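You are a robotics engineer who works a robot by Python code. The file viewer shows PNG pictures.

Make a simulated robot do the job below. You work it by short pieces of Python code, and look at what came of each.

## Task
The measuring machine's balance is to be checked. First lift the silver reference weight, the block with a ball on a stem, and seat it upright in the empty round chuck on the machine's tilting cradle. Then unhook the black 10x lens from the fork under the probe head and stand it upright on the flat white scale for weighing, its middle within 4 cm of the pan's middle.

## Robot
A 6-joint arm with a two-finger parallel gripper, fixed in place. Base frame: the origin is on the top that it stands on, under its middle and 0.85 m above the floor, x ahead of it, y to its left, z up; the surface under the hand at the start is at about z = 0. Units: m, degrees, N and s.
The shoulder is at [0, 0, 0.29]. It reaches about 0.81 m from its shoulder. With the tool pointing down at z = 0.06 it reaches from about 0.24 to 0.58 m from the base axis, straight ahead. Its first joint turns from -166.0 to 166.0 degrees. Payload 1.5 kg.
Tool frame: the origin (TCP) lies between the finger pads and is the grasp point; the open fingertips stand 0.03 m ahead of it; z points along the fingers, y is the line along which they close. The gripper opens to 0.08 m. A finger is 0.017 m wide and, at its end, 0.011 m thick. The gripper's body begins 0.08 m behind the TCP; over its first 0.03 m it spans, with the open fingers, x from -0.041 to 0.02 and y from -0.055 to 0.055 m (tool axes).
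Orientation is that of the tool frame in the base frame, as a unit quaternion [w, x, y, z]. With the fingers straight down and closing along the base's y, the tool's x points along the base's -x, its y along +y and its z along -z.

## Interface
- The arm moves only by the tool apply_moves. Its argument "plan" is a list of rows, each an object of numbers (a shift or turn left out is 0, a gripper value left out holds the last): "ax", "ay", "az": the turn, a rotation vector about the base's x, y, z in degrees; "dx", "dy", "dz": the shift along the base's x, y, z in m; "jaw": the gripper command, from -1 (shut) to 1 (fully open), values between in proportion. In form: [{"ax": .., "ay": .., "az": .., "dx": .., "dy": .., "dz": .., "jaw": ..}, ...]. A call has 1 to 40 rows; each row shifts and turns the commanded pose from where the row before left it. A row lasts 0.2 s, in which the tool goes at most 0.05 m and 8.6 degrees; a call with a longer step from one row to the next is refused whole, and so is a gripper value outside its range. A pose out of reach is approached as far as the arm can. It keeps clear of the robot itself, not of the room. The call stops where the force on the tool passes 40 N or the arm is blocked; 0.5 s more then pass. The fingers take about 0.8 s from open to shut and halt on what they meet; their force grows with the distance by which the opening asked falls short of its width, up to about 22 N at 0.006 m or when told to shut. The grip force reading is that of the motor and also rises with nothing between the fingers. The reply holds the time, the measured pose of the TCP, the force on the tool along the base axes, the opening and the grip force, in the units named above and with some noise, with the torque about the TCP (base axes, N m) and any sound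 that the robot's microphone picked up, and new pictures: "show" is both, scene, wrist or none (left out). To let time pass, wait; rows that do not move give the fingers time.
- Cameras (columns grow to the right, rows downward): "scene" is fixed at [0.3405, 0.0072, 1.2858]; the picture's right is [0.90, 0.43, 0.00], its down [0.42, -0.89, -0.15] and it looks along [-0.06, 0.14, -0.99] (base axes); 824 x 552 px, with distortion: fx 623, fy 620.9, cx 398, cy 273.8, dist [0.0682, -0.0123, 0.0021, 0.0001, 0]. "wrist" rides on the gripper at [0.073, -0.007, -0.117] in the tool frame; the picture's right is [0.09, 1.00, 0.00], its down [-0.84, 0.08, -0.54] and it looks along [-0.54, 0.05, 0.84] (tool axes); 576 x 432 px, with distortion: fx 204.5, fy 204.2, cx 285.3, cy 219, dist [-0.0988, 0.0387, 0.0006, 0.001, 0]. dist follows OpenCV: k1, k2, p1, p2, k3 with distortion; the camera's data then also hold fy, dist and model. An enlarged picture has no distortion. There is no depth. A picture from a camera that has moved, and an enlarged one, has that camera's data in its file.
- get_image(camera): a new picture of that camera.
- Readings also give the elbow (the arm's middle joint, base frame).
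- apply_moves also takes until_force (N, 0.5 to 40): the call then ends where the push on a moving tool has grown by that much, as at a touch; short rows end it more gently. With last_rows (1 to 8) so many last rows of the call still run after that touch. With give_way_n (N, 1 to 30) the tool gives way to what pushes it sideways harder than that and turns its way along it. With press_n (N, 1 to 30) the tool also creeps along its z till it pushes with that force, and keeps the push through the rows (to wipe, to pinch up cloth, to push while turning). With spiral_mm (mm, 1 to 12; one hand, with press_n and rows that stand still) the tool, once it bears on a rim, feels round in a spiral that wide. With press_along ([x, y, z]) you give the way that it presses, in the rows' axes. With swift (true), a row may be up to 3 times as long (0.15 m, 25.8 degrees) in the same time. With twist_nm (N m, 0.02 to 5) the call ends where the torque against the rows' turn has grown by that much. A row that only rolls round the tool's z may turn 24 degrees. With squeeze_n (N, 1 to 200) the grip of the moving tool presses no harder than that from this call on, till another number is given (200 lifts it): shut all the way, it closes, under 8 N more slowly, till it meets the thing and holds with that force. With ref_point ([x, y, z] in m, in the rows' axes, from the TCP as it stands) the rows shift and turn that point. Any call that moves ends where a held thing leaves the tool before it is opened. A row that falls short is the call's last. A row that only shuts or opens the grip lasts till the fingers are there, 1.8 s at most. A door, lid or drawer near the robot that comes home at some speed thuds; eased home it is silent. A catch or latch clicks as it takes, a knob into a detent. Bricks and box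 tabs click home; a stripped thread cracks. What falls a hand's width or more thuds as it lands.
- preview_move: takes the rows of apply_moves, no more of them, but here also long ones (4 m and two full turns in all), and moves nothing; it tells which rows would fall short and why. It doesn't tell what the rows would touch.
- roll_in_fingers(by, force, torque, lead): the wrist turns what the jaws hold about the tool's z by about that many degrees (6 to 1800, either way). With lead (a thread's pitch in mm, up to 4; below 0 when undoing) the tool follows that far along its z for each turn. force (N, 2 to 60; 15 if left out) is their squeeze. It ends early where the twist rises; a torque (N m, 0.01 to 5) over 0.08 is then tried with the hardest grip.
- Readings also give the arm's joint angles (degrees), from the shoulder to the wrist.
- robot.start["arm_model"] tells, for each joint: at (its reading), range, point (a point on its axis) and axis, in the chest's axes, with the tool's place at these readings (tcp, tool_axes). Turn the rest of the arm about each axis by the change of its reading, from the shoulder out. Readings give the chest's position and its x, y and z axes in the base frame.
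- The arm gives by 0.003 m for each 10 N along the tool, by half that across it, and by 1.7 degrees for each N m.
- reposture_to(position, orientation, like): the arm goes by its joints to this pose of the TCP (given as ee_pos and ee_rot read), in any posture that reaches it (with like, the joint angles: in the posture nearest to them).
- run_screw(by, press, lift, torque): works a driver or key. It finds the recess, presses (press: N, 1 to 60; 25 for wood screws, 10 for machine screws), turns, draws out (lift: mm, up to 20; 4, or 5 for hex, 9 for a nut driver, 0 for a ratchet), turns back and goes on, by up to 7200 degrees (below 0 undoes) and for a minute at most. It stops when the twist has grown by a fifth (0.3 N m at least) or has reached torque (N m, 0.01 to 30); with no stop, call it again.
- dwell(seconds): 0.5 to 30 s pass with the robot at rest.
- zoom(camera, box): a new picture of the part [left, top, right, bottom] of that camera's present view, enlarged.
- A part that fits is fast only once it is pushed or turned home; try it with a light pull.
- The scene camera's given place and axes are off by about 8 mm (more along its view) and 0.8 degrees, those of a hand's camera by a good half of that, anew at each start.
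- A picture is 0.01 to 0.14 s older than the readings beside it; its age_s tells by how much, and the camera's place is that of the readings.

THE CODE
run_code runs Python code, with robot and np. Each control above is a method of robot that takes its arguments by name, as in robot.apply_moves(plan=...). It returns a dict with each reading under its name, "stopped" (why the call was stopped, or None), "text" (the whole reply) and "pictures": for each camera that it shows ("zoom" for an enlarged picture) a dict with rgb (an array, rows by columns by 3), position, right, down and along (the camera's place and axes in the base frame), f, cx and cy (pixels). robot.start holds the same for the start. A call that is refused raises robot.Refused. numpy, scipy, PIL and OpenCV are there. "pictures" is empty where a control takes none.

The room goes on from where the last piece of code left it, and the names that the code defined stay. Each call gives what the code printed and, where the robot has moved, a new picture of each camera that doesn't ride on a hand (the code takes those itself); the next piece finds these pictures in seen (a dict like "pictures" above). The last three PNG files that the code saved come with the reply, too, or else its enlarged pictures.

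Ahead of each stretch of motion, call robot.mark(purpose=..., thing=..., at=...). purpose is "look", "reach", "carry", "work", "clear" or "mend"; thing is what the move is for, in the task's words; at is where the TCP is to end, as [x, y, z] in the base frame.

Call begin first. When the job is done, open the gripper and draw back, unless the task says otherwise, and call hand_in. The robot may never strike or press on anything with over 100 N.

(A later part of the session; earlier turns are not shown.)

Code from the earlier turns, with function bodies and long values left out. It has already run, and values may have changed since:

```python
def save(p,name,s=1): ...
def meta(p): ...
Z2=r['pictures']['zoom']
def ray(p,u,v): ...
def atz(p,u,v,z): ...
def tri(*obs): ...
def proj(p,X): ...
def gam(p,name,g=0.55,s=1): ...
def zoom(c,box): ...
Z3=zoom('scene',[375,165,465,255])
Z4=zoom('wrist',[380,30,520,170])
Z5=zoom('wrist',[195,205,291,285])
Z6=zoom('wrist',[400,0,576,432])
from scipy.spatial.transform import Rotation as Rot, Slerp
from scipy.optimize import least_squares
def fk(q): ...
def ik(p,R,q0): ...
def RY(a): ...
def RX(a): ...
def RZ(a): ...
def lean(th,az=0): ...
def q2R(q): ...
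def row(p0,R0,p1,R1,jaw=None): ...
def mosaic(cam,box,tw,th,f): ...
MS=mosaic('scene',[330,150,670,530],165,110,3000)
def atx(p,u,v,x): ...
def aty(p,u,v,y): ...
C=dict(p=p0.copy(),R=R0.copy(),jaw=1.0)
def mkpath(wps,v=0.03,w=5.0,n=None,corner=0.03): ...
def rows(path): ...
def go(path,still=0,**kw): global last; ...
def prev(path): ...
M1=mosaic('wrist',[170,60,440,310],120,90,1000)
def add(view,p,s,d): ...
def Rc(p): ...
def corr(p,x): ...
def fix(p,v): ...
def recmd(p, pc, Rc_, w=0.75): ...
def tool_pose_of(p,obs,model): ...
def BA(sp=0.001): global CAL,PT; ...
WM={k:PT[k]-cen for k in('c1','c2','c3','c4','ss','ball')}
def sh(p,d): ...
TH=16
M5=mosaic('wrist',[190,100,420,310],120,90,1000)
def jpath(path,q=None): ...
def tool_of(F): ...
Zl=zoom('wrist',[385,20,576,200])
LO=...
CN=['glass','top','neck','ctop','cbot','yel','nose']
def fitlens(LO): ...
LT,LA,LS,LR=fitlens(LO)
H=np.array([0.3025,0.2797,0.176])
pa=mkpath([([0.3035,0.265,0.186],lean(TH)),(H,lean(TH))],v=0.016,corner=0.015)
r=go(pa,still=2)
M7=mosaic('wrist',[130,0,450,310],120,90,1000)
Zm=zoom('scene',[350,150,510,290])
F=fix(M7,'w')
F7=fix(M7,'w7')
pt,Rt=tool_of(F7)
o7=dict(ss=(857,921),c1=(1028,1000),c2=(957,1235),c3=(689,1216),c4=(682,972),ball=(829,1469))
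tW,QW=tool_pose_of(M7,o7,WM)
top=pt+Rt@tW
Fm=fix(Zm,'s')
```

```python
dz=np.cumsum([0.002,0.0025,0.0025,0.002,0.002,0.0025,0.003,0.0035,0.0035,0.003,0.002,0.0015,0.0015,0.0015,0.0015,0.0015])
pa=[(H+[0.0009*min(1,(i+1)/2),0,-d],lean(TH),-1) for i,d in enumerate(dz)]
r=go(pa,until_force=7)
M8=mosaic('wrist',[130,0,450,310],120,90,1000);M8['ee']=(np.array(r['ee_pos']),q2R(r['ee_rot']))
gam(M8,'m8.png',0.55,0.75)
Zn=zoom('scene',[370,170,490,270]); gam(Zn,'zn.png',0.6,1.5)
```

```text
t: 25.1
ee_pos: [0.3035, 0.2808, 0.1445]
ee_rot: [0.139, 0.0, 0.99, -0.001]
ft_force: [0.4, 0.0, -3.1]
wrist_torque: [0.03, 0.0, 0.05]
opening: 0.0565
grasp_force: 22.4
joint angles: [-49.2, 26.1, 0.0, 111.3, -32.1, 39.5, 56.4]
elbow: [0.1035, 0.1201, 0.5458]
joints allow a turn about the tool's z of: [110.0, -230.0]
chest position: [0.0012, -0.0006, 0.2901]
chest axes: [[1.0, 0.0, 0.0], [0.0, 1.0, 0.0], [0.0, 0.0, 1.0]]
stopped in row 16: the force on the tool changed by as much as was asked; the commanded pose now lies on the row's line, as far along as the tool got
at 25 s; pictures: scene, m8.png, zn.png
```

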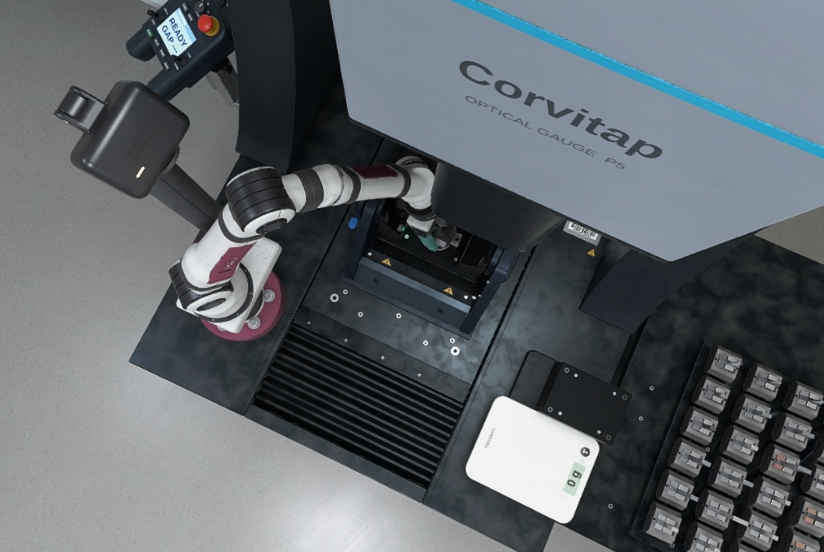

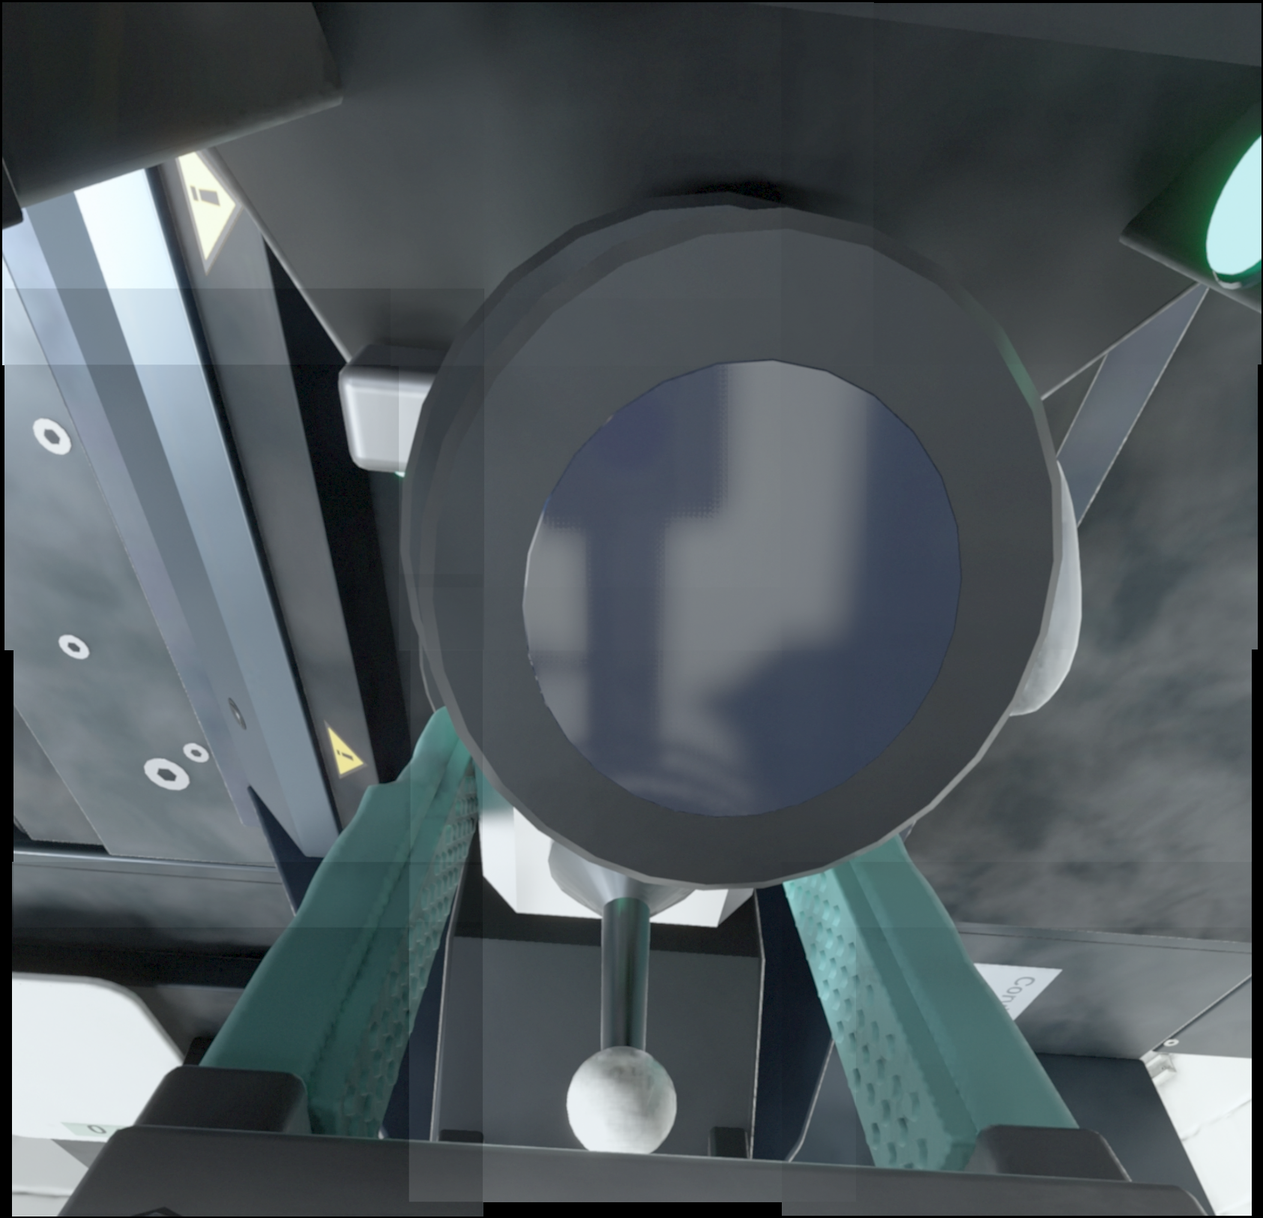

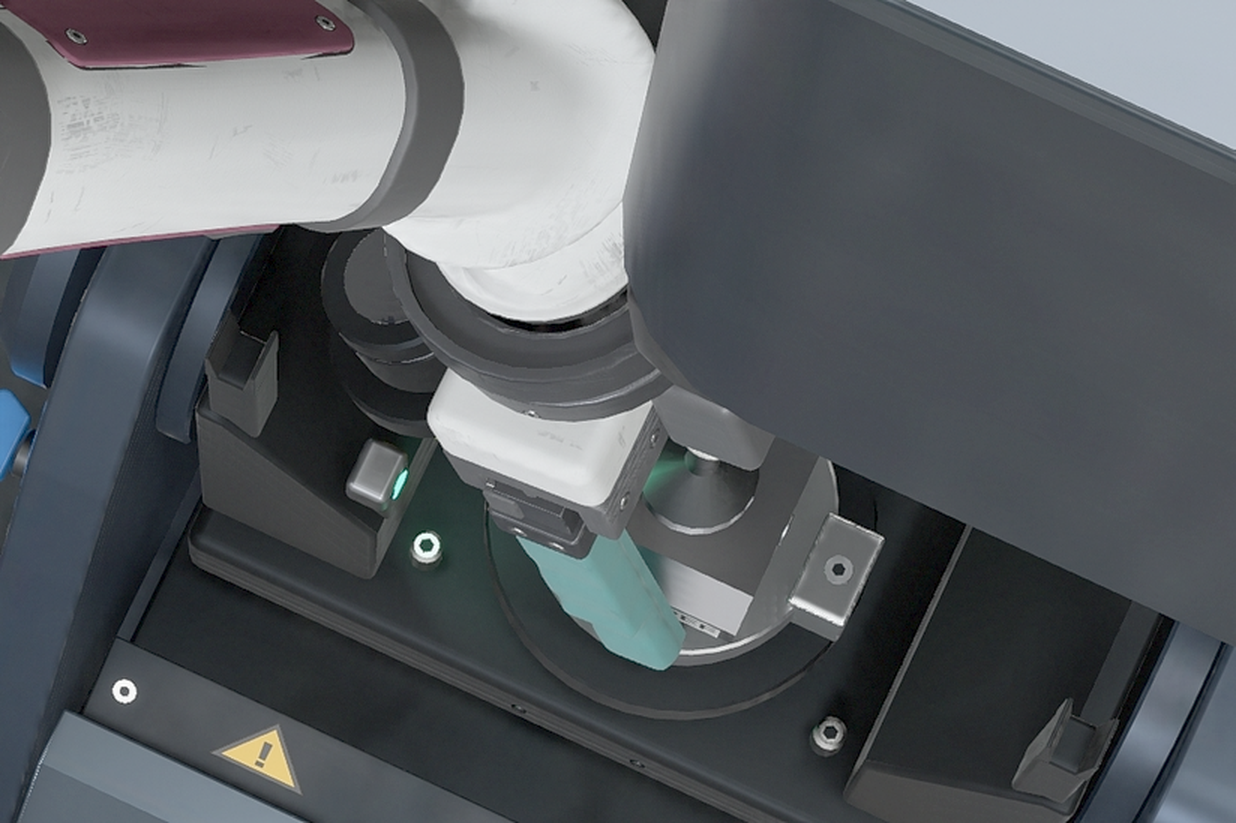

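```python
LO2=LO+[('glass',M7,'w7',1,[(747,565),(1126,540),(950,336),(920,774),(790,425),(1075,400),(1075,695),(800,715)]),('top',M7,'w7',1,[(668,560),(950,224),(1203,520),(910,846)])]
LT,LA,LS,LR=fitlens(LO2)
Fs=fix(MS,'s');zs=0.0455
e=[atz(Fs,u/.75,v/.75,zs) for u,v in [(541,1018),(914,1198),(790,962),(665,1260)]];print(e)
PAN=np.array([(e[0][0]+e[1][0])/2,(e[2][1]+e[3][1])/2,zs]);print('pan',PAN)
print('scale top',tri((fix(M1,'w1'),527,317),(fix(Z2,'s'),231,236),(fix(Z5,'w0'),494/2,163/2),(fix(M5,'w5'),126,831)))
C['p']=np.array([0.3034,0.2797,0.144]);C['R']=lean(TH)
LG=np.array([0.2355,0.2795,0.208]);RG=lean(2)
q,c=ik(LG,RG,last['joint angles']);print(q,fk(q)[2][5])
aT=RG.T@LA;topT=RG.T@(LT-LG);rel=np.degrees(np.arccos(-aT[2]));print(aT,topT,rel)
for az in (-150,-165,-180):
    R=lean(-rel,az);p=PAN+[-0.008,0,0.083]-R@topT
    qq=q.copy()
    for s in np.linspace(0,1,15):qq,c=ik(LG+(p-LG)*s,lean(2+(-rel-2)*s,az*s),qq)
    print(az,R@aT,p,qq.round(0),c, ik(p+[0,0,0.03],R,qq)[0].round(0))
```

```text
rms mm 0.41450436717188965 top [0.232  0.2799 0.1975] axis [-0.3749  0.0013  0.9271] 22.018025439673547
glass 0.0 0.012 [0.232  0.2799 0.1975] xmax 0.2431
top 0.0005 0.0169 [0.2322 0.2799 0.1971] xmax 0.2479
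neck 0.0255 0.018 [0.2416 0.2799 0.1739] xmax 0.2583
ctop 0.0265 0.0245 [0.242  0.2799 0.173 ] xmax 0.2646
cbot 0.0331 0.0261 [0.2444 0.2798 0.1669] xmax 0.2686
yel 0.0582 0.0177 [0.2539 0.2798 0.1436] xmax 0.2702
nose 0.0793 0.0134 [0.2618 0.2798 0.124 ] xmax 0.2742
[array([ 0.5483, -0.0337,  0.0455]), array([ 0.7677, -0.0342,  0.0455]), array([0.6587, 0.0511, 0.0455]), array([ 0.6595, -0.1201,  0.0455])]
pan [ 0.658  -0.0345  0.0455]
scale top (array([ 0.5661, -0.0548,  0.0457]), [0.0002, 0.0007, 0.0005, 0.0008])
[-50.8357  16.5081   0.     108.5363 -18.9258  62.8767  34.9543] [0.2276 0.2795 0.4329]
[ 0.3423  0.0013 -0.9396] [0.0038 0.0004 0.0103] 20.018038353683128
-150 [ 0.0006 -0.0011  1.    ] [ 0.6436 -0.0378  0.1369] [  8.  79.   0.  12. -13.  88. 115.] 1.4650098580396442e-05 [  8.  76.   0.  12. -14.  91. 115.]
-165 [ 0.0003 -0.0012  1.    ] [ 0.643  -0.036   0.1369] [  6.  69.   0.  32. -12.  71. 137.] 2.481958379159312e-19 [  6.  68.   0.  27. -15.  78. 135.]
-180 [-0.     -0.0013  1.    ] [ 0.6428 -0.0341  0.1369] [  3.  67.   0.  36. -17.  67. 158.] 1.2885653125483022e-20 [  3.  65.   0.  33. -19.  73. 156.]
at 25 s; pictures: none, as the robot has not moved
```

```python
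robot.mark(purpose='clear',thing='silver reference weight',at=[0.293,0.28,0.18])
r=go([(C['p'],C['R'],0.85)])
robot.mark(purpose='reach',thing='black 10x lens',at=LG.tolist())
pa=mkpath([([0.293,0.2795,0.182],lean(15)),([0.243,0.2795,0.216],lean(3.5)),(LG,RG)],v=0.014,w=3,corner=0.02)
n=len(pa);pa=[(a,b,0.85 if i<n-5 else 0.55) for i,(a,b,c) in enumerate(pa)]
for a,b,c in pa:print(a,a-0.225*b[:,2],c)
r=go(pa,still=2)
M9=mosaic('wrist',[170,60,440,310],120,90,1000);M9['ee']=(np.array(r['ee_pos']),q2R(r['ee_rot']));recmd(M9,C['p'],C['R'],0)
gam(M9,'m9.png',0.55,1)
Zo=zoom('scene',[360,140,510,270]); gam(Zo,'zo.png',0.6,1.5)
```

```text
t: 25.9
ee_pos: [0.3036, 0.2808, 0.1445]
ee_rot: [0.139, 0.0, 0.99, -0.001]
ft_force: [-1.5, 0.3, 0.8]
mean force: [0.22, -0.09, -0.57]
wrist_torque: [-0.01, -0.01, 0.01]
opening: 0.0739
grasp_force: 0.2
joint angles: [-49.2, 26.1, 0.0, 111.3, -32.1, 39.5, 56.4]
elbow: [0.1035, 0.1201, 0.5458]
joints allow a turn about the tool's z of: [110.0, -230.0]
chest position: [0.0012, -0.0006, 0.2901]
chest axes: [[1.0, 0.0, 0.0], [0.0, 1.0, 0.0], [0.0, 0.0, 1.0]]
[0.3028 0.2797 0.1462] [0.241  0.2797 0.3626] 0.85
[0.301  0.2797 0.1529] [0.2398 0.2797 0.3694] 0.85
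[0.2979 0.2796 0.164 ] [0.2379 0.2796 0.3809] 0.85
[0.2926 0.2795 0.1762] [0.2357 0.2795 0.3939] 0.85
[0.2846 0.2795 0.1865] [0.2339 0.2795 0.4057] 0.85
[0.274  0.2795 0.1949] [0.2325 0.2795 0.416 ] 0.85
[0.2626 0.2795 0.2027] [0.2313 0.2795 0.4255] 0.55
[0.2513 0.2795 0.2088] [0.23   0.2795 0.4328] 0.55
[0.2424 0.2795 0.2094] [0.2287 0.2795 0.4339] 0.55
[0.2372 0.2795 0.2083] [0.2279 0.2795 0.4331] 0.55
[0.2355 0.2795 0.208 ] [0.2276 0.2795 0.4329] 0.55
t: 28.6
ee_pos: [0.2358, 0.2795, 0.2089]
ee_rot: [0.016, 0.0, 1.0, 0.002]
ft_force: [0.2, 0.7, 0.0]
mean force: [-0.59, 0.05, -0.07]
wrist_torque: [0.0, -0.02, -0.04]
opening: 0.0619
grasp_force: 0.1
joint angles: [-50.7, 16.7, 0.0, 108.2, -18.7, 63.1, 34.6]
elbow: [0.0713, 0.0886, 0.5704]
joints allow a turn about the tool's z of: [130.0, -200.0]
chest position: [0.0012, -0.0006, 0.2901]
chest axes: [[1.0, 0.0, 0.0], [0.0, 1.0, 0.0], [0.0, 0.0, 1.0]]
meas-cmd [ 0.002  -0.0003  0.0015] [ 0.1374  0.2285 -0.0257]
at 29 s; pictures: scene, m9.png, zo.png
```

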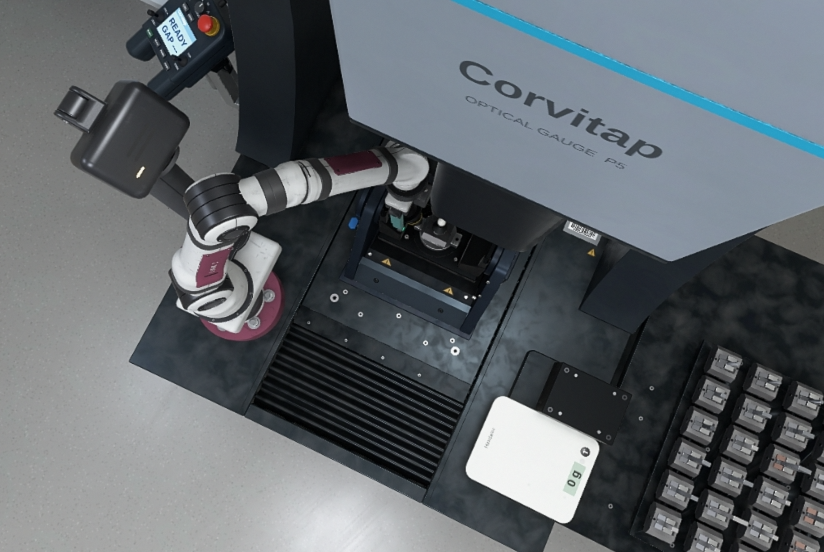

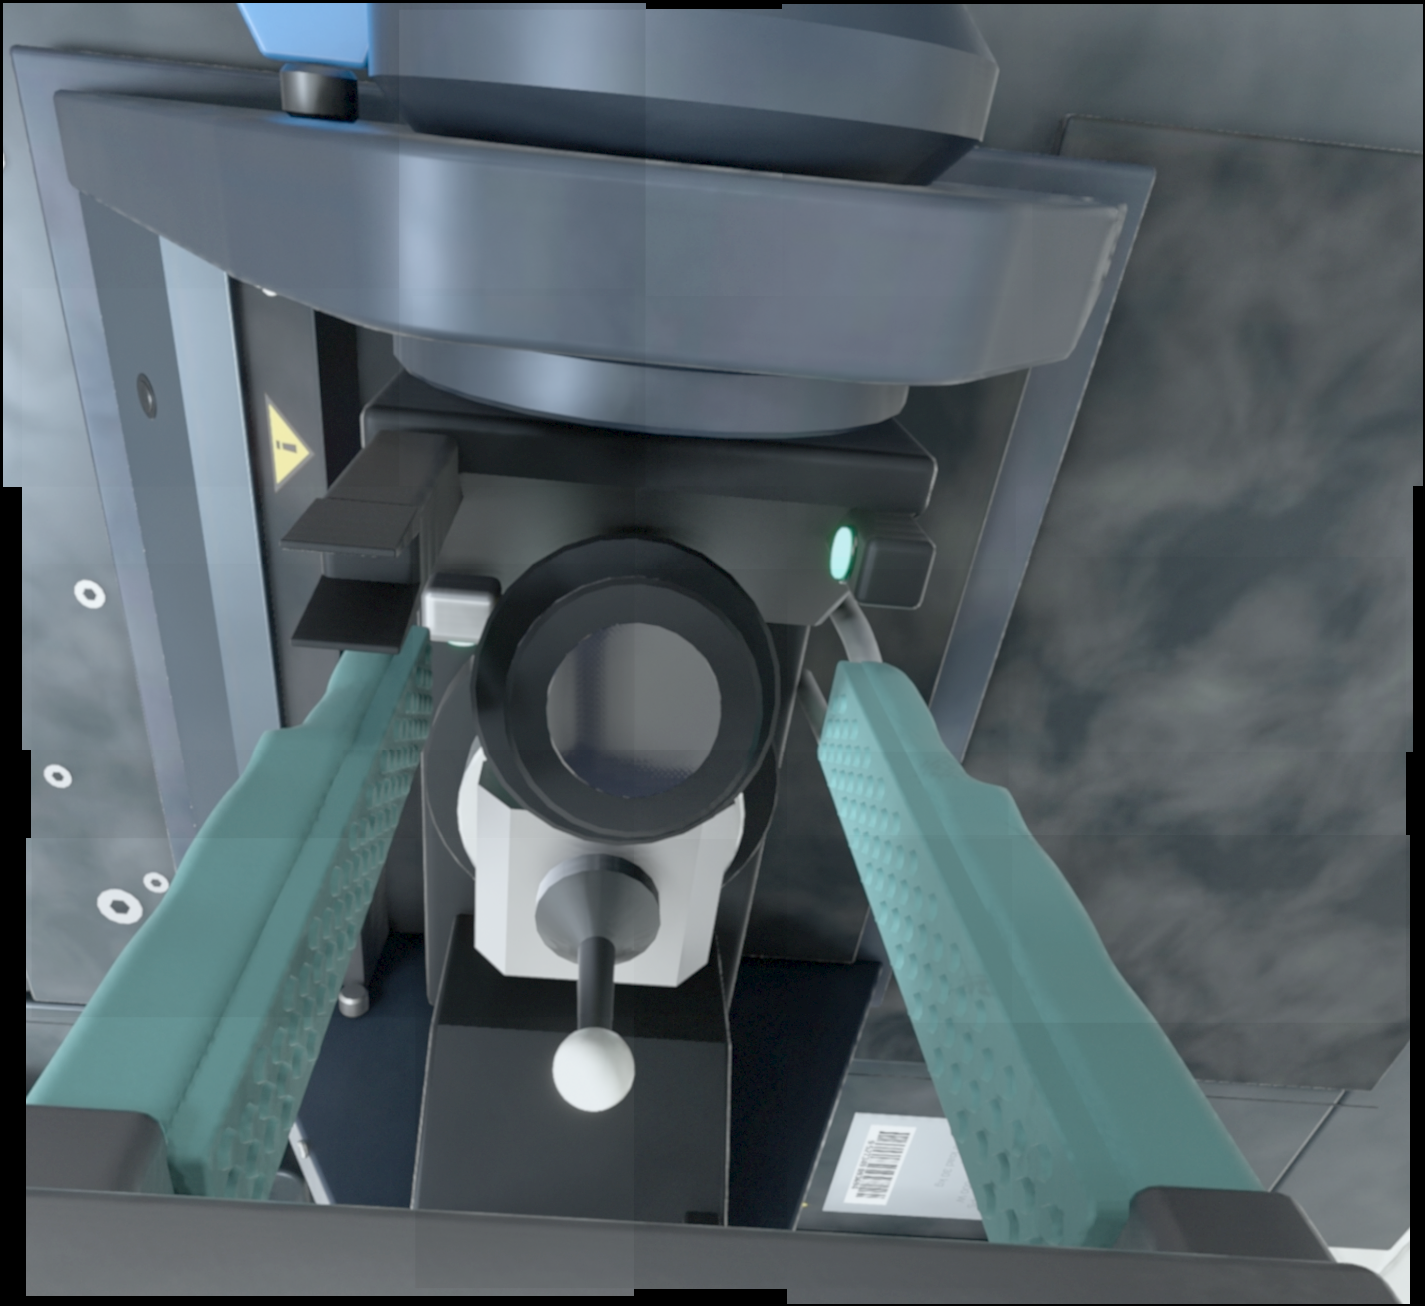

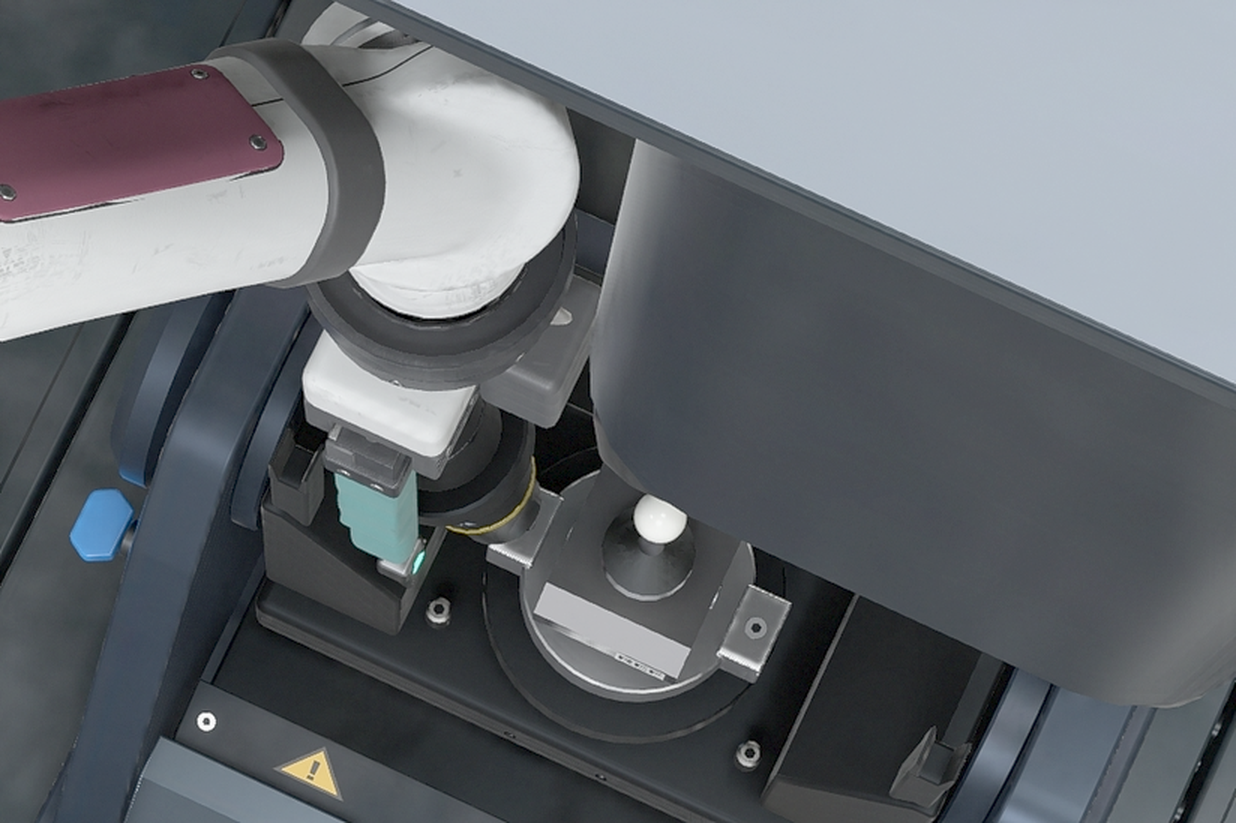

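```python
add('w9',M9,1,dict(midC=(89.5,594),midR=(57.5,776),bigR=(119.5,906.5),smR=(155.5,882.5),dkL=(146,395),led=(842,552.5),qball=(593.5,1069),q3=(504,975),q4=(510,808)))
add('s',Zo,1.5,dict(qball=(660,518),q3=(691,647),q4=(549,581)))
BA()
print('ball-hole',PT['qball']-PT['hole'],PT['q3']-PT['hole'],PT['q4']-PT['hole'])
F9=fix(M9,'w9');pt,Rt=tool_of(F9);print('tool',pt,Rot.from_matrix(Rt@RG.T).as_rotvec(degrees=True))
print('glass centre pred',proj(F9,LT),'lens top in tool',Rt.T@(LT-pt),'axis',Rt.T@LA)
topT=Rt.T@(LT-pt);aT=Rt.T@LA;rel=np.degrees(np.arccos(-aT[2]));print(rel)
# where a lens hanging in the fork would have shown at the start
print('fork lens px',proj(fix(Z6,'w0'),[[0.365,0.28,0.40],[0.365,0.28,0.38]])*2)
def lenspts(p,R):
    a=R@aT;t=p+R@topT;n=np.cross([0,1,0],a)
    return dict(topL=t-0.018*n,colL=t-0.03*a-0.026*n,noseL=t-0.085*a-0.0135*n,noseR=t-0.085*a+0.0135*n)
AZ=-178;RP=lean(-rel,AZ);PP=np.array([0.648,-0.0345,0.0457+0.082])-RP@topT
def Rmid(az,tilt):
    return RY(-tilt)@lean(-rel,az)
wp1=[(LG+[0.001,0,0.015],lean(2.5)),(LG+[0.009,-0.002,0.04],lean(4))]
pa=mkpath(wp1,v=0.01,w=3,corner=0.01)
for a,b,c in pa:print(a,(a-0.225*b[:,2])[[0,2]],{k:v[[0,2]] for k,v in lenspts(a,b).items()})
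```

```text
cost 22.45021961844303
s [-0.0019  0.0005 -0.0073] [-0.1603  0.5888 -0.0652]
w [-0.0019  0.0042  0.007 ] [-0.0323 -0.2259  0.0848]
w0 base err [0.0009 0.0001 0.0002] [ 0.0536  0.0253 -0.0128]
w1 base err [-0.0004 -0.0004  0.0003] [-0.0728  0.0267  0.0646]
w2 base err [0.0003 0.0015 0.0005] [0.0298 0.0012 0.0293]
w3 base err [ 0.     -0.0001  0.0001] [ 0.0116 -0.0277  0.008 ]
w4 base err [ 0.0006 -0.0003 -0.0002] [-0.103   0.0182 -0.002 ]
w5 base err [-0.0012 -0.0002 -0.0009] [ 0.0444 -0.0259 -0.1137]
w6 base err [-0.0002 -0.0006 -0.0004] [-0.0136 -0.0164 -0.0878]
w7 base err [-0.0005 -0.      0.    ] [ 0.0065 -0.0048 -0.0147]
w9 base err [0.0004 0.0004 0.0001] [0.0356 0.0022 0.0392]
ball-hole [ 0.0006 -0.0008  0.0817] [ 0.0239 -0.0212  0.0332] [-0.0229 -0.0212  0.032 ]
tool [0.2374 0.2799 0.2093] [0.1729 0.2307 0.0135]
glass centre pred [[636.4209 711.802 ]] lens top in tool [ 0.0058 -0.      0.0116] axis [ 0.3461  0.0042 -0.9382]
20.250063077525606
fork lens px [[1125.8616  593.5543]
 [1054.9245  548.4762]]
[0.2356 0.2795 0.2094] [0.2276 0.4342] {'topL': array([0.2136, 0.1908]), 'colL': array([0.2176, 0.16  ]), 'noseL': array([0.25  , 0.1138]), 'noseR': array([0.275 , 0.1241])}
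[0.2359 0.2795 0.2135] [0.2273 0.4383] {'topL': array([0.2139, 0.1949]), 'colL': array([0.218 , 0.1641]), 'noseL': array([0.2505, 0.118 ]), 'noseR': array([0.2755, 0.1283])}
[0.2366 0.2794 0.2203] [0.227  0.4451] {'topL': array([0.2148, 0.2016]), 'colL': array([0.219 , 0.1708]), 'noseL': array([0.2517, 0.1249]), 'noseR': array([0.2766, 0.1353])}
[0.2383 0.279  0.2283] [0.2272 0.4531] {'topL': array([0.2166, 0.2094]), 'colL': array([0.221 , 0.1787]), 'noseL': array([0.254, 0.133]), 'noseR': array([0.2789, 0.1436])}
[0.2407 0.2784 0.2362] [0.2278 0.4608] {'topL': array([0.2191, 0.2171]), 'colL': array([0.2238, 0.1865]), 'noseL': array([0.2572, 0.141 ]), 'noseR': array([0.282 , 0.1518])}
[0.2428 0.2779 0.2428] [0.2284 0.4673] {'topL': array([0.2214, 0.2235]), 'colL': array([0.2262, 0.1929]), 'noseL': array([0.26  , 0.1477]), 'noseR': array([0.2846, 0.1586])}
[0.2441 0.2776 0.2467] [0.2287 0.4712] {'topL': array([0.2227, 0.2274]), 'colL': array([0.2277, 0.1967]), 'noseL': array([0.2616, 0.1517]), 'noseR': array([0.2862, 0.1627])}
[0.2445 0.2775 0.248 ] [0.2288 0.4725] {'topL': array([0.2231, 0.2287]), 'colL': array([0.2282, 0.198 ]), 'noseL': array([0.2622, 0.153 ]), 'noseR': array([0.2868, 0.1641])}
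at 29 s; pictures: none, as the robot has not moved
```

```python
r=go([(C['p'],C['R'],-1)])
if 0.03<r['opening']<0.04:
    robot.mark(purpose='carry',thing='black 10x lens',at=PP.tolist())
    pa=mkpath([(LG+[0.001,0,0.016],lean(2.5)),(LG+[0.009,-0.002,0.041],lean(4)),([0.256,0.19,0.249],lean(4))],v=0.014,w=3,corner=0.012);prev(pa)
    r=go(pa,still=2)
    M10=mosaic('wrist',[170,60,440,310],120,90,1000);M10['ee']=(np.array(r['ee_pos']),q2R(r['ee_rot']))
    gam(M10,'m10.png',0.55,1)
    Zp=zoom('scene',[340,170,500,300]); gam(Zp,'zp.png',0.6,1.5)
    pb=mkpath([([0.35,0.075,0.225],Rmid(-55,13)),([0.49,0.005,0.20],Rmid(-118,3)),(PP+[-0.012,0,0.03],RP),(PP+[0,0,0.015],RP)],v=0.02,w=7,corner=0.03);prev(pb)
    q=np.array(r['joint angles'])
    for a,b,c in pb:
        q,cost=ik(a,b,q);print(a,a-0.225*b[:,2],q.round(0),'!' if cost>1e-7 else '')
```

```text
t: 29.8
ee_pos: [0.2359, 0.2795, 0.2088]
ee_rot: [0.016, 0.0, 1.0, 0.002]
ft_force: [-0.1, -0.2, -0.4]
mean force: [0.15, -0.07, 0.17]
wrist_torque: [0.01, -0.02, -0.01]
opening: 0.0353
grasp_force: 21.9
joint angles: [-50.7, 16.7, 0.0, 108.2, -18.7, 63.1, 34.6]
elbow: [0.0713, 0.0886, 0.5704]
joints allow a turn about the tool's z of: [130.0, -200.0]
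chest position: [0.0012, -0.0006, 0.2901]
chest axes: [[1.0, 0.0, 0.0], [0.0, 1.0, 0.0], [0.0, 0.0, 1.0]]
13 every row is in reach
t: 32.9
ee_pos: [0.257, 0.1894, 0.2499]
ee_rot: [0.034, -0.001, 0.999, 0.001]
ft_force: [-0.2, 0.2, -2.5]
mean force: [-0.22, -0.29, -2.78]
wrist_torque: [0.02, 0.02, 0.01]
opening: 0.0353
grasp_force: 21.9
joint angles: [-38.2, 3.7, 0.0, 116.0, -21.1, 67.0, 21.3]
elbow: [0.0362, 0.0296, 0.5916]
joints allow a turn about the tool's z of: [150.0, -190.0]
chest position: [0.0012, -0.0006, 0.2901]
chest axes: [[1.0, 0.0, 0.0], [0.0, 1.0, 0.0], [0.0, 0.0, 1.0]]
30 every row is in reach
[0.2579 0.1876 0.2485] [0.2431 0.1865 0.473 ] [-37.   4.   0. 116. -21.  67.  22.] 
[0.2637 0.1805 0.247 ] [0.2512 0.1759 0.4716] [-35.   4.   0. 117. -19.  66.  22.] 
[0.2734 0.1687 0.2446] [0.2643 0.158  0.4691] [-31.   4.   0. 117. -16.  65.  22.] 
[0.285  0.1546 0.2416] [0.2793 0.1362 0.4658] [-26.   5.   0. 116. -13.  65.  22.] 
[0.2966 0.1404 0.2386] [0.2934 0.114  0.4621] [-21.   6.   0. 116. -10.  64.  23.] 
[0.3081 0.1262 0.2357] [0.3065 0.0917 0.458 ] [-17.   7.   0. 115.  -7.  64.  23.] 
[0.3197 0.112  0.2327] [0.3187 0.0693 0.4536] [-12.   9.   0. 114.  -4.  64.  23.] 
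[0.3313 0.0979 0.2298] [0.3299 0.0469 0.4489] [ -8.  10.   0. 113.  -2.  65.  24.] 
[0.3434 0.0846 0.2268] [0.3405 0.0262 0.4441] [ -4.  12.   0. 112.   1.  65.  25.] 
[0.3566 0.0734 0.224 ] [0.3508 0.0095 0.4396] [ -2.  14.   0. 110.   3.  65.  28.] 
[0.3711 0.0645 0.2212] [ 0.3614 -0.0031  0.4356] [  1.  16.   0. 108.   4.  65.  32.] 
[0.3863 0.0569 0.2185] [ 0.3721 -0.0129  0.432 ] [  2.  19.   0. 106.   5.  64.  37.] 
[0.4014 0.0493 0.2158] [ 0.3825 -0.0221  0.4284] [  3.  21.   0. 103.   6.  64.  43.] 
[0.4166 0.0417 0.2131] [ 0.3928 -0.0307  0.4248] [  4.  23.   0. 101.   7.  63.  48.] 
[0.4318 0.0341 0.2104] [ 0.403  -0.0387  0.4213] [ 5. 25.  0. 98.  8. 63. 54.] 
[0.447  0.0265 0.2077] [ 0.4131 -0.0461  0.418 ] [ 6. 27.  0. 95.  8. 62. 60.] 
[0.4622 0.0189 0.205 ] [ 0.4234 -0.0528  0.4147] [ 7. 29.  0. 93.  8. 62. 66.] 
[0.4774 0.0116 0.2022] [ 0.4335 -0.0586  0.4114] [ 8. 31.  0. 90.  8. 61. 73.] 
[0.4928 0.0051 0.199 ] [ 0.4433 -0.0619  0.408 ] [ 8. 34.  0. 87.  8. 60. 80.] 
[ 0.5083 -0.0003  0.1955] [ 0.4529 -0.0625  0.4045] [ 8. 36.  0. 84.  8. 59. 88.] 
[ 0.524  -0.0049  0.1917] [ 0.4626 -0.0608  0.4008] [ 7. 38.  0. 81.  7. 57. 97.] 
[ 0.5398 -0.0095  0.1878] [ 0.4732 -0.0584  0.3971] [  7.  40.   0.  78.   5.  56. 106.] 
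[ 0.5555 -0.0141  0.184 ] [ 0.4846 -0.0553  0.3935] [  7.  42.   0.  74.   3.  55. 115.] 
[ 0.5712 -0.0187  0.1801] [ 0.497  -0.0518  0.3899] [  6.  45.   0.  70.  -0.  55. 125.] 
[ 0.5869 -0.0233  0.1763] [ 0.5103 -0.048   0.3864] [  5.  48.   0.  65.  -4.  56. 134.] 
[ 0.6026 -0.0279  0.1724] [ 0.5247 -0.0439  0.3829] [  5.  52.   0.  59.  -8.  58. 143.] 
[ 0.6178 -0.0317  0.1667] [ 0.5396 -0.0405  0.3775] [  4.  56.   0.  52. -12.  61. 150.] 
[ 0.6296 -0.0338  0.159 ] [ 0.5516 -0.0386  0.37  ] [  4.  60.   0.  45. -14.  64. 154.] 
[ 0.6363 -0.0346  0.1534] [ 0.5585 -0.0378  0.3645] [  4.  63.   0.  41. -15.  66. 155.] 
[ 0.6386 -0.0349  0.1516] [ 0.5608 -0.0376  0.3626] [  4.  64.   0.  39. -16.  67. 155.]
at 33 s; pictures: scene, m10.png, zp.png
```

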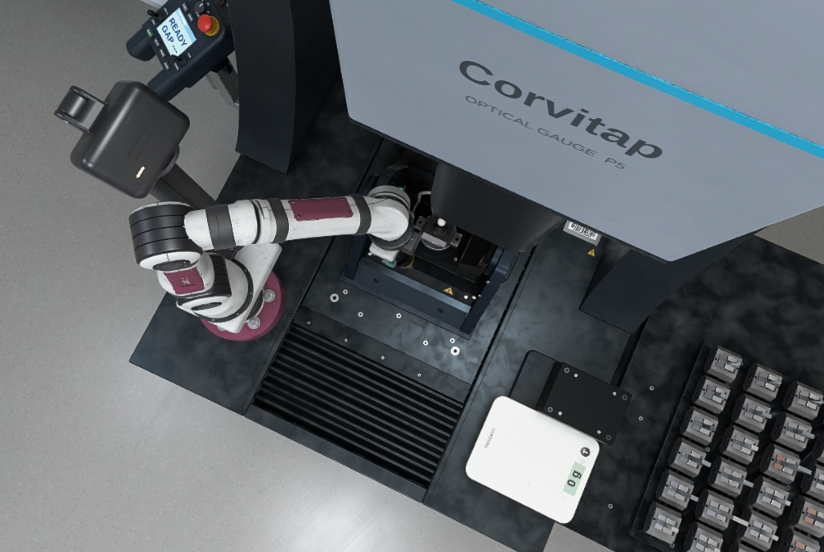

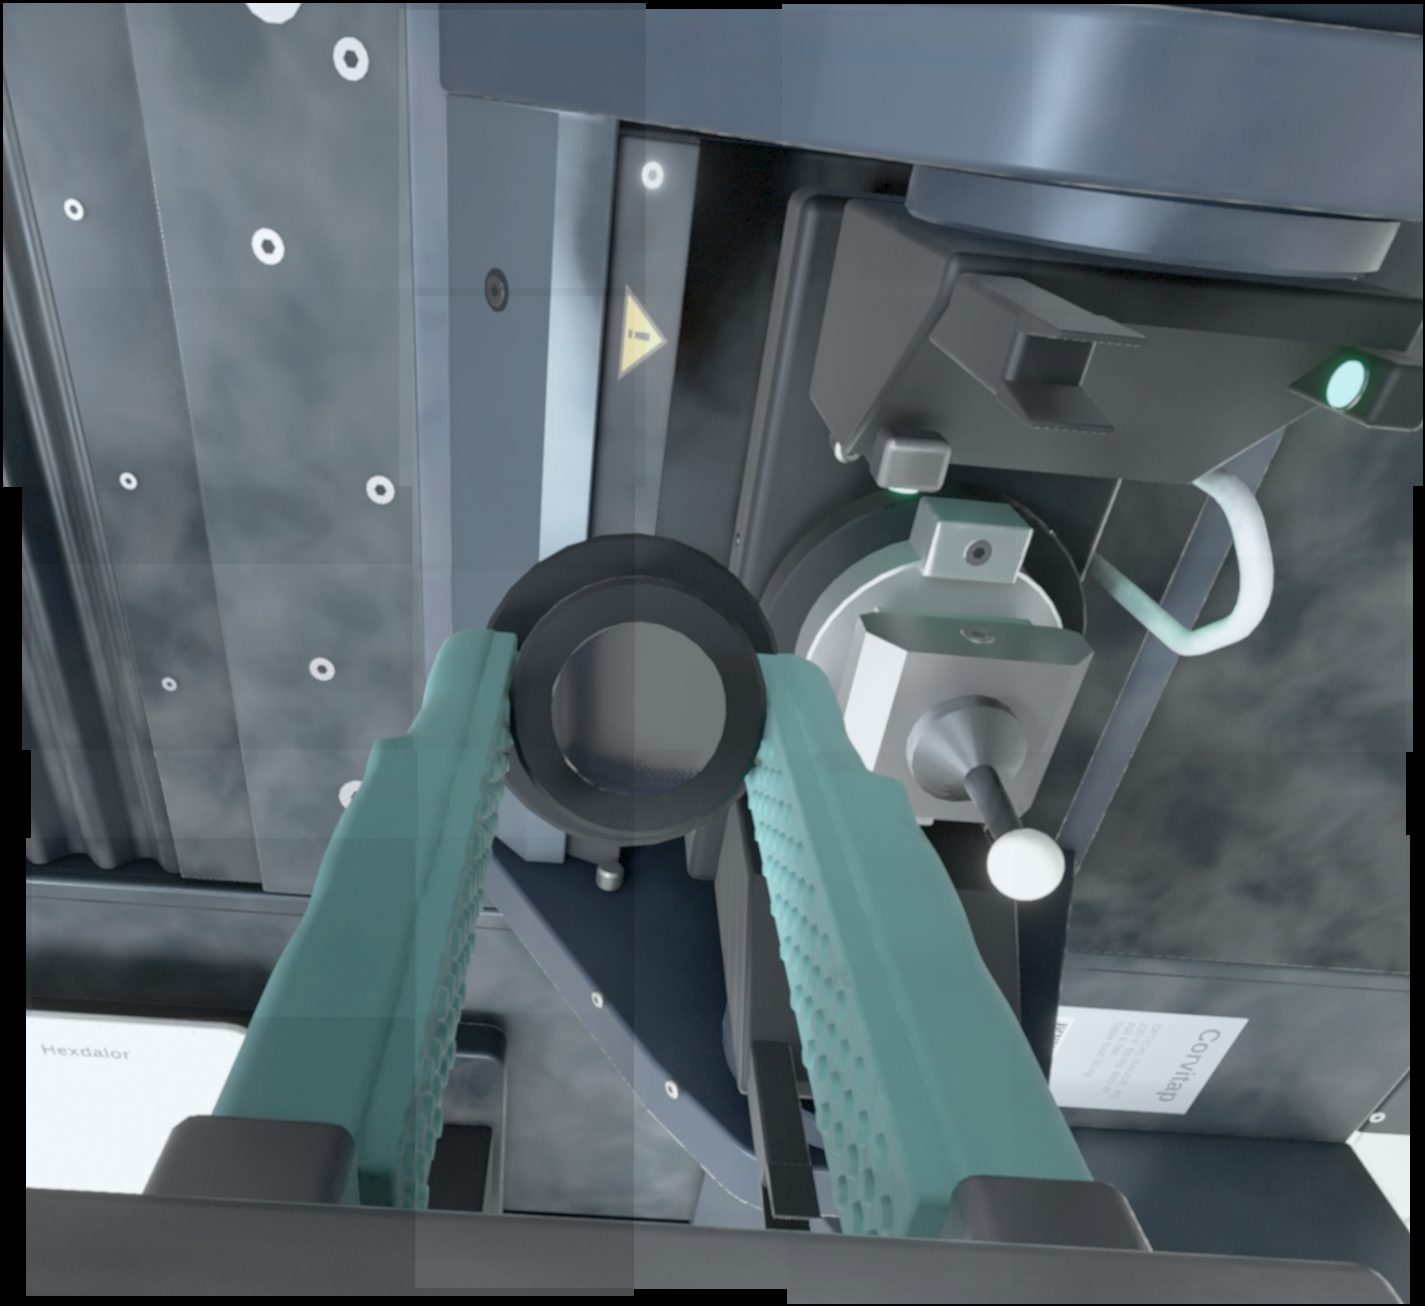

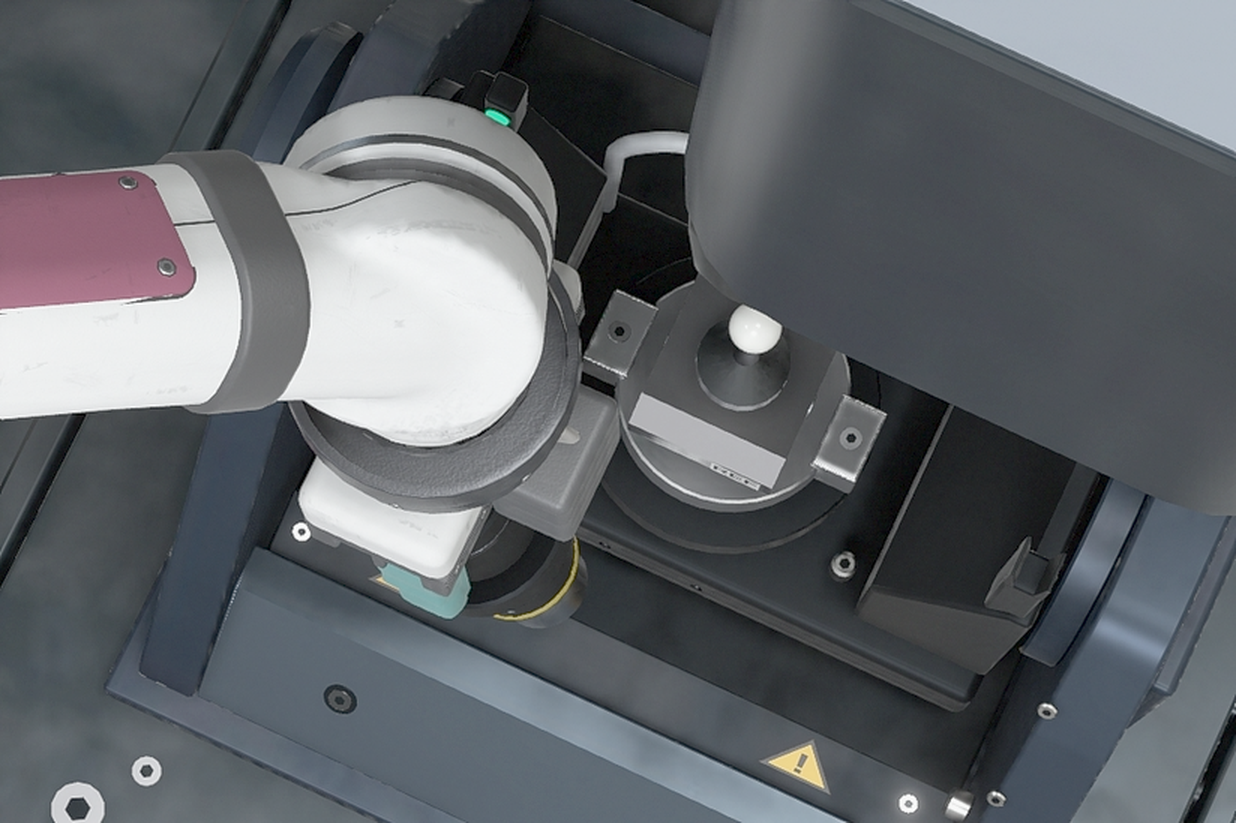

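```python
PP=np.array([0.65,-0.0345,0.0457+0.089])-RP@topT
robot.mark(purpose='carry',thing='black 10x lens',at=PP.tolist())
pb=mkpath([([0.35,0.075,0.215],Rmid(-55,13)),([0.49,0.005,0.19],Rmid(-118,3)),(PP+[-0.012,0,0.024],RP),(PP+[0,0,0.011],RP)],v=0.02,w=7,corner=0.03);prev(pb)
r=go(pb,still=2)
M11=mosaic('wrist',[130,20,450,310],120,90,1000);M11['ee']=(np.array(r['ee_pos']),q2R(r['ee_rot']))
gam(M11,'m11.png',0.55,0.75)
Zq=zoom('scene',[455,385,610,530]); gam(Zq,'zq.png',0.6,1.5)
F=fix(M11,'w');pt,Rt=tool_of(F);print('top',pt+Rt@topT,'axis',Rt@aT,'px',proj(F,pt+Rt@topT)*.75)
```

```text
30 every row is in reach
t: 39.4
ee_pos: [0.6403, -0.0345, 0.1553]
ee_rot: [-0.003, 0.984, 0.018, 0.176]
ft_force: [-0.6, -0.1, -2.6]
mean force: [0.04, -0.08, -2.12]
wrist_torque: [0.01, 0.02, 0.0]
opening: 0.0353
grasp_force: 22.0
joint angles: [3.7, 64.5, 0.0, 36.9, -16.6, 68.7, 154.5]
elbow: [0.2824, -0.0178, 0.3921]
joints allow a turn about the tool's z of: [10.0, -320.0]
chest position: [0.0012, -0.0006, 0.2901]
chest axes: [[1.0, 0.0, -0.0001], [0.0, 1.0, 0.0], [0.0001, 0.0, 1.0]]
top [ 0.6497 -0.0337  0.1474] axis [ 0.0003 -0.0036  1.    ] px [[633.6652 692.6082]]
at 39 s; pictures: scene, m11.png, zq.png
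```

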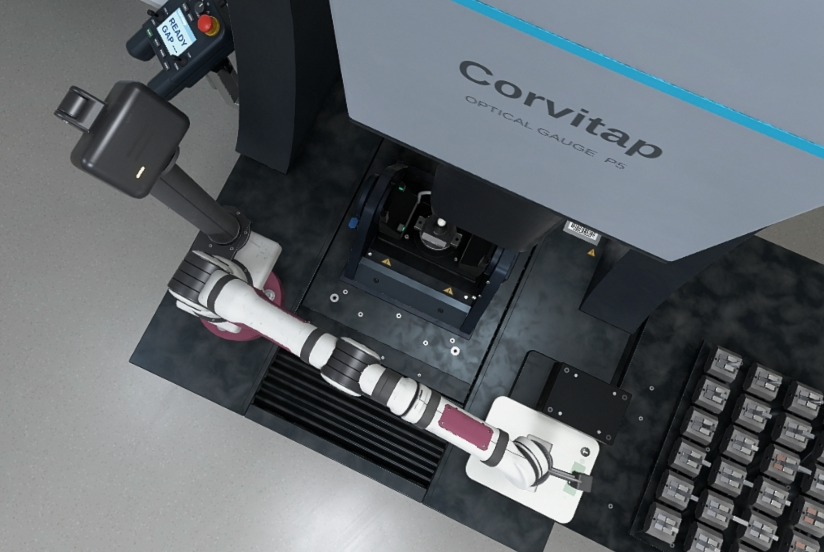

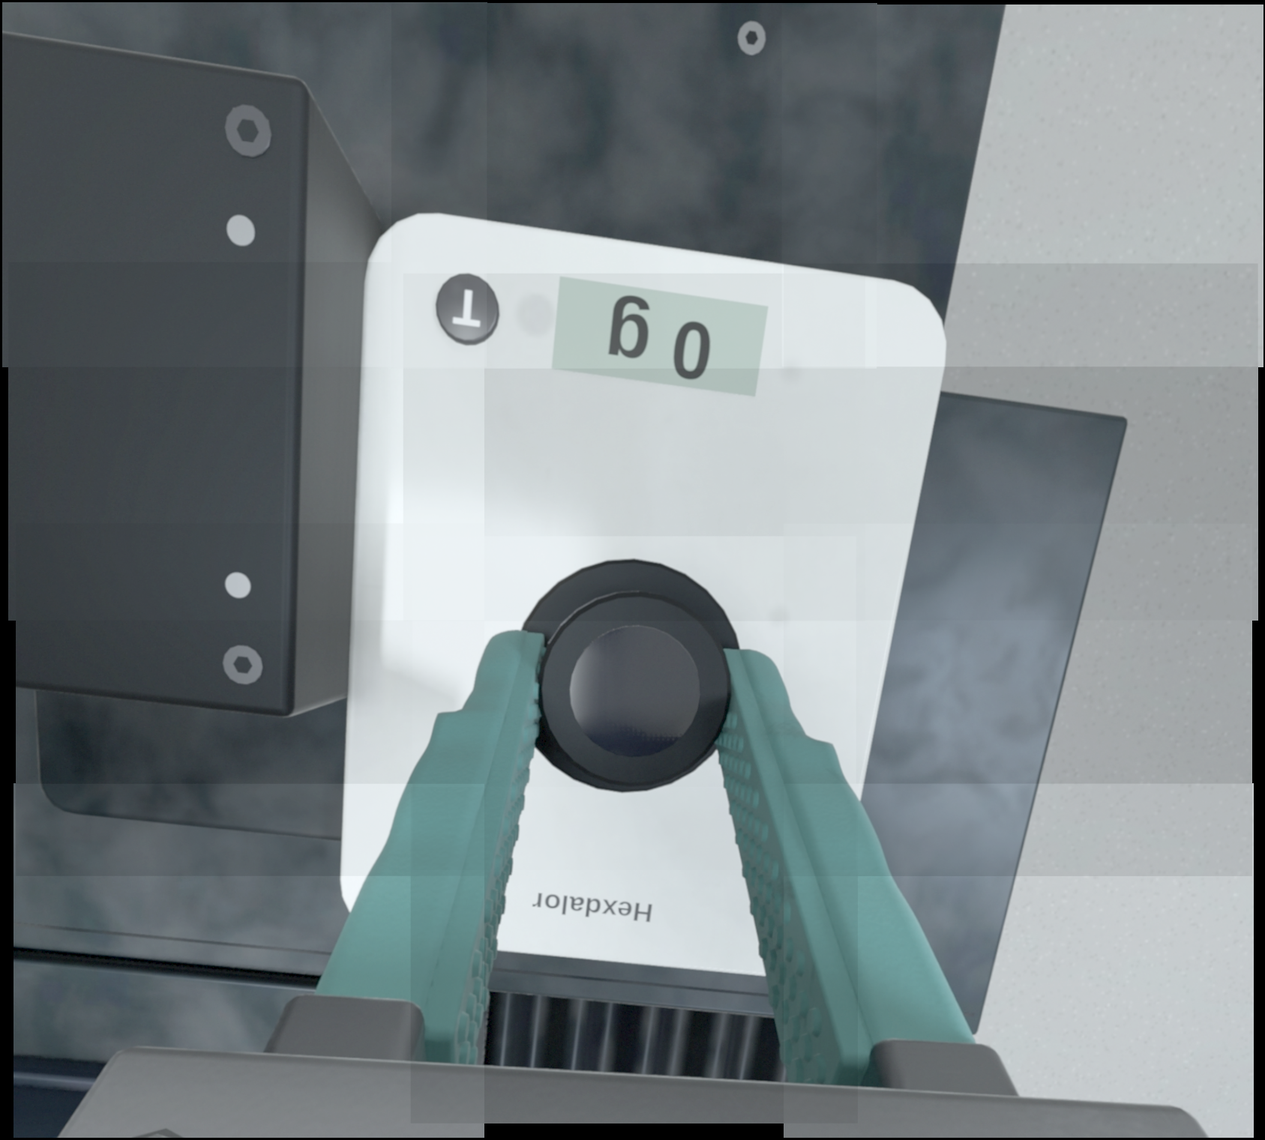

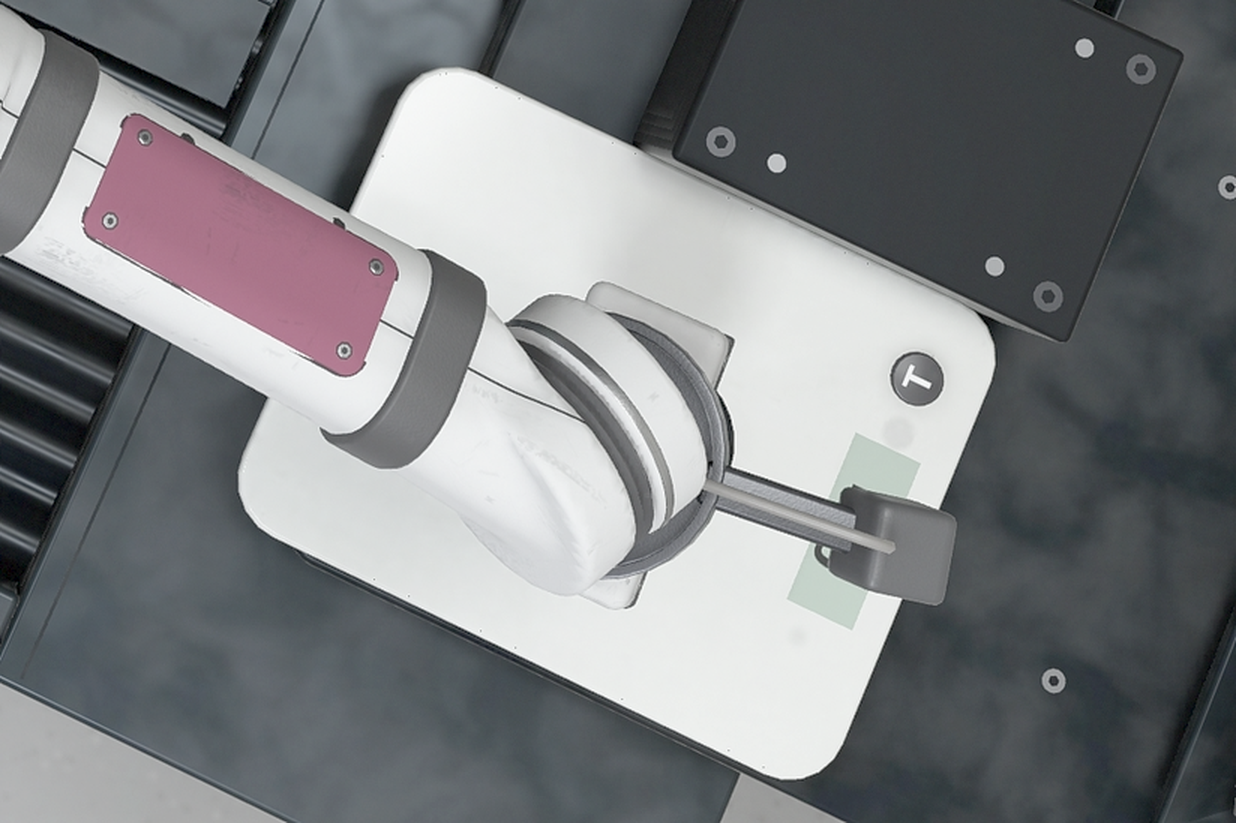

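```python
Hh=C['p'].copy()
dz=np.cumsum([0.002,0.002,0.002,0.0015]+[0.001]*18)
r=go([(Hh+[0,0,-d],RP,-1) for d in dz],until_force=3)
Zr=zoom('wrist',[200,60,400,260]); gam(Zr,'zr.png',0.6,2)
F=fix(Zr,'w');pt,Rt=tool_of(F);print('top',pt+Rt@topT,'axis',Rt@aT,'px',proj(F,[pt+Rt@topT,pt+Rt@(topT-0.027*aT)])*2)
```

```text
t: 42.3
ee_pos: [0.6419, -0.0344, 0.1411]
ee_rot: [-0.003, 0.984, 0.018, 0.176]
ft_force: [-0.1, -0.2, -1.7]
wrist_torque: [-0.02, 0.04, 0.02]
opening: 0.0353
grasp_force: 22.4
joint angles: [3.7, 65.6, 0.0, 37.5, -15.9, 66.7, 155.0]
elbow: [0.2854, -0.0171, 0.3866]
joints allow a turn about the tool's z of: [10.0, -320.0]
chest position: [0.0012, -0.0006, 0.2901]
chest axes: [[1.0, 0.0, -0.0001], [0.0, 1.0, 0.0], [0.0001, 0.0, 1.0]]
stopped in row 12: the force on the tool changed by as much as was asked; the commanded pose now lies on the row's line, as far along as the tool got
top [ 0.651  -0.0351  0.1344] axis [-0.0002 -0.002   1.    ] px [[531.1323 595.6938]
 [523.7288 581.5349]]
at 42 s; pictures: scene, zr.png
```

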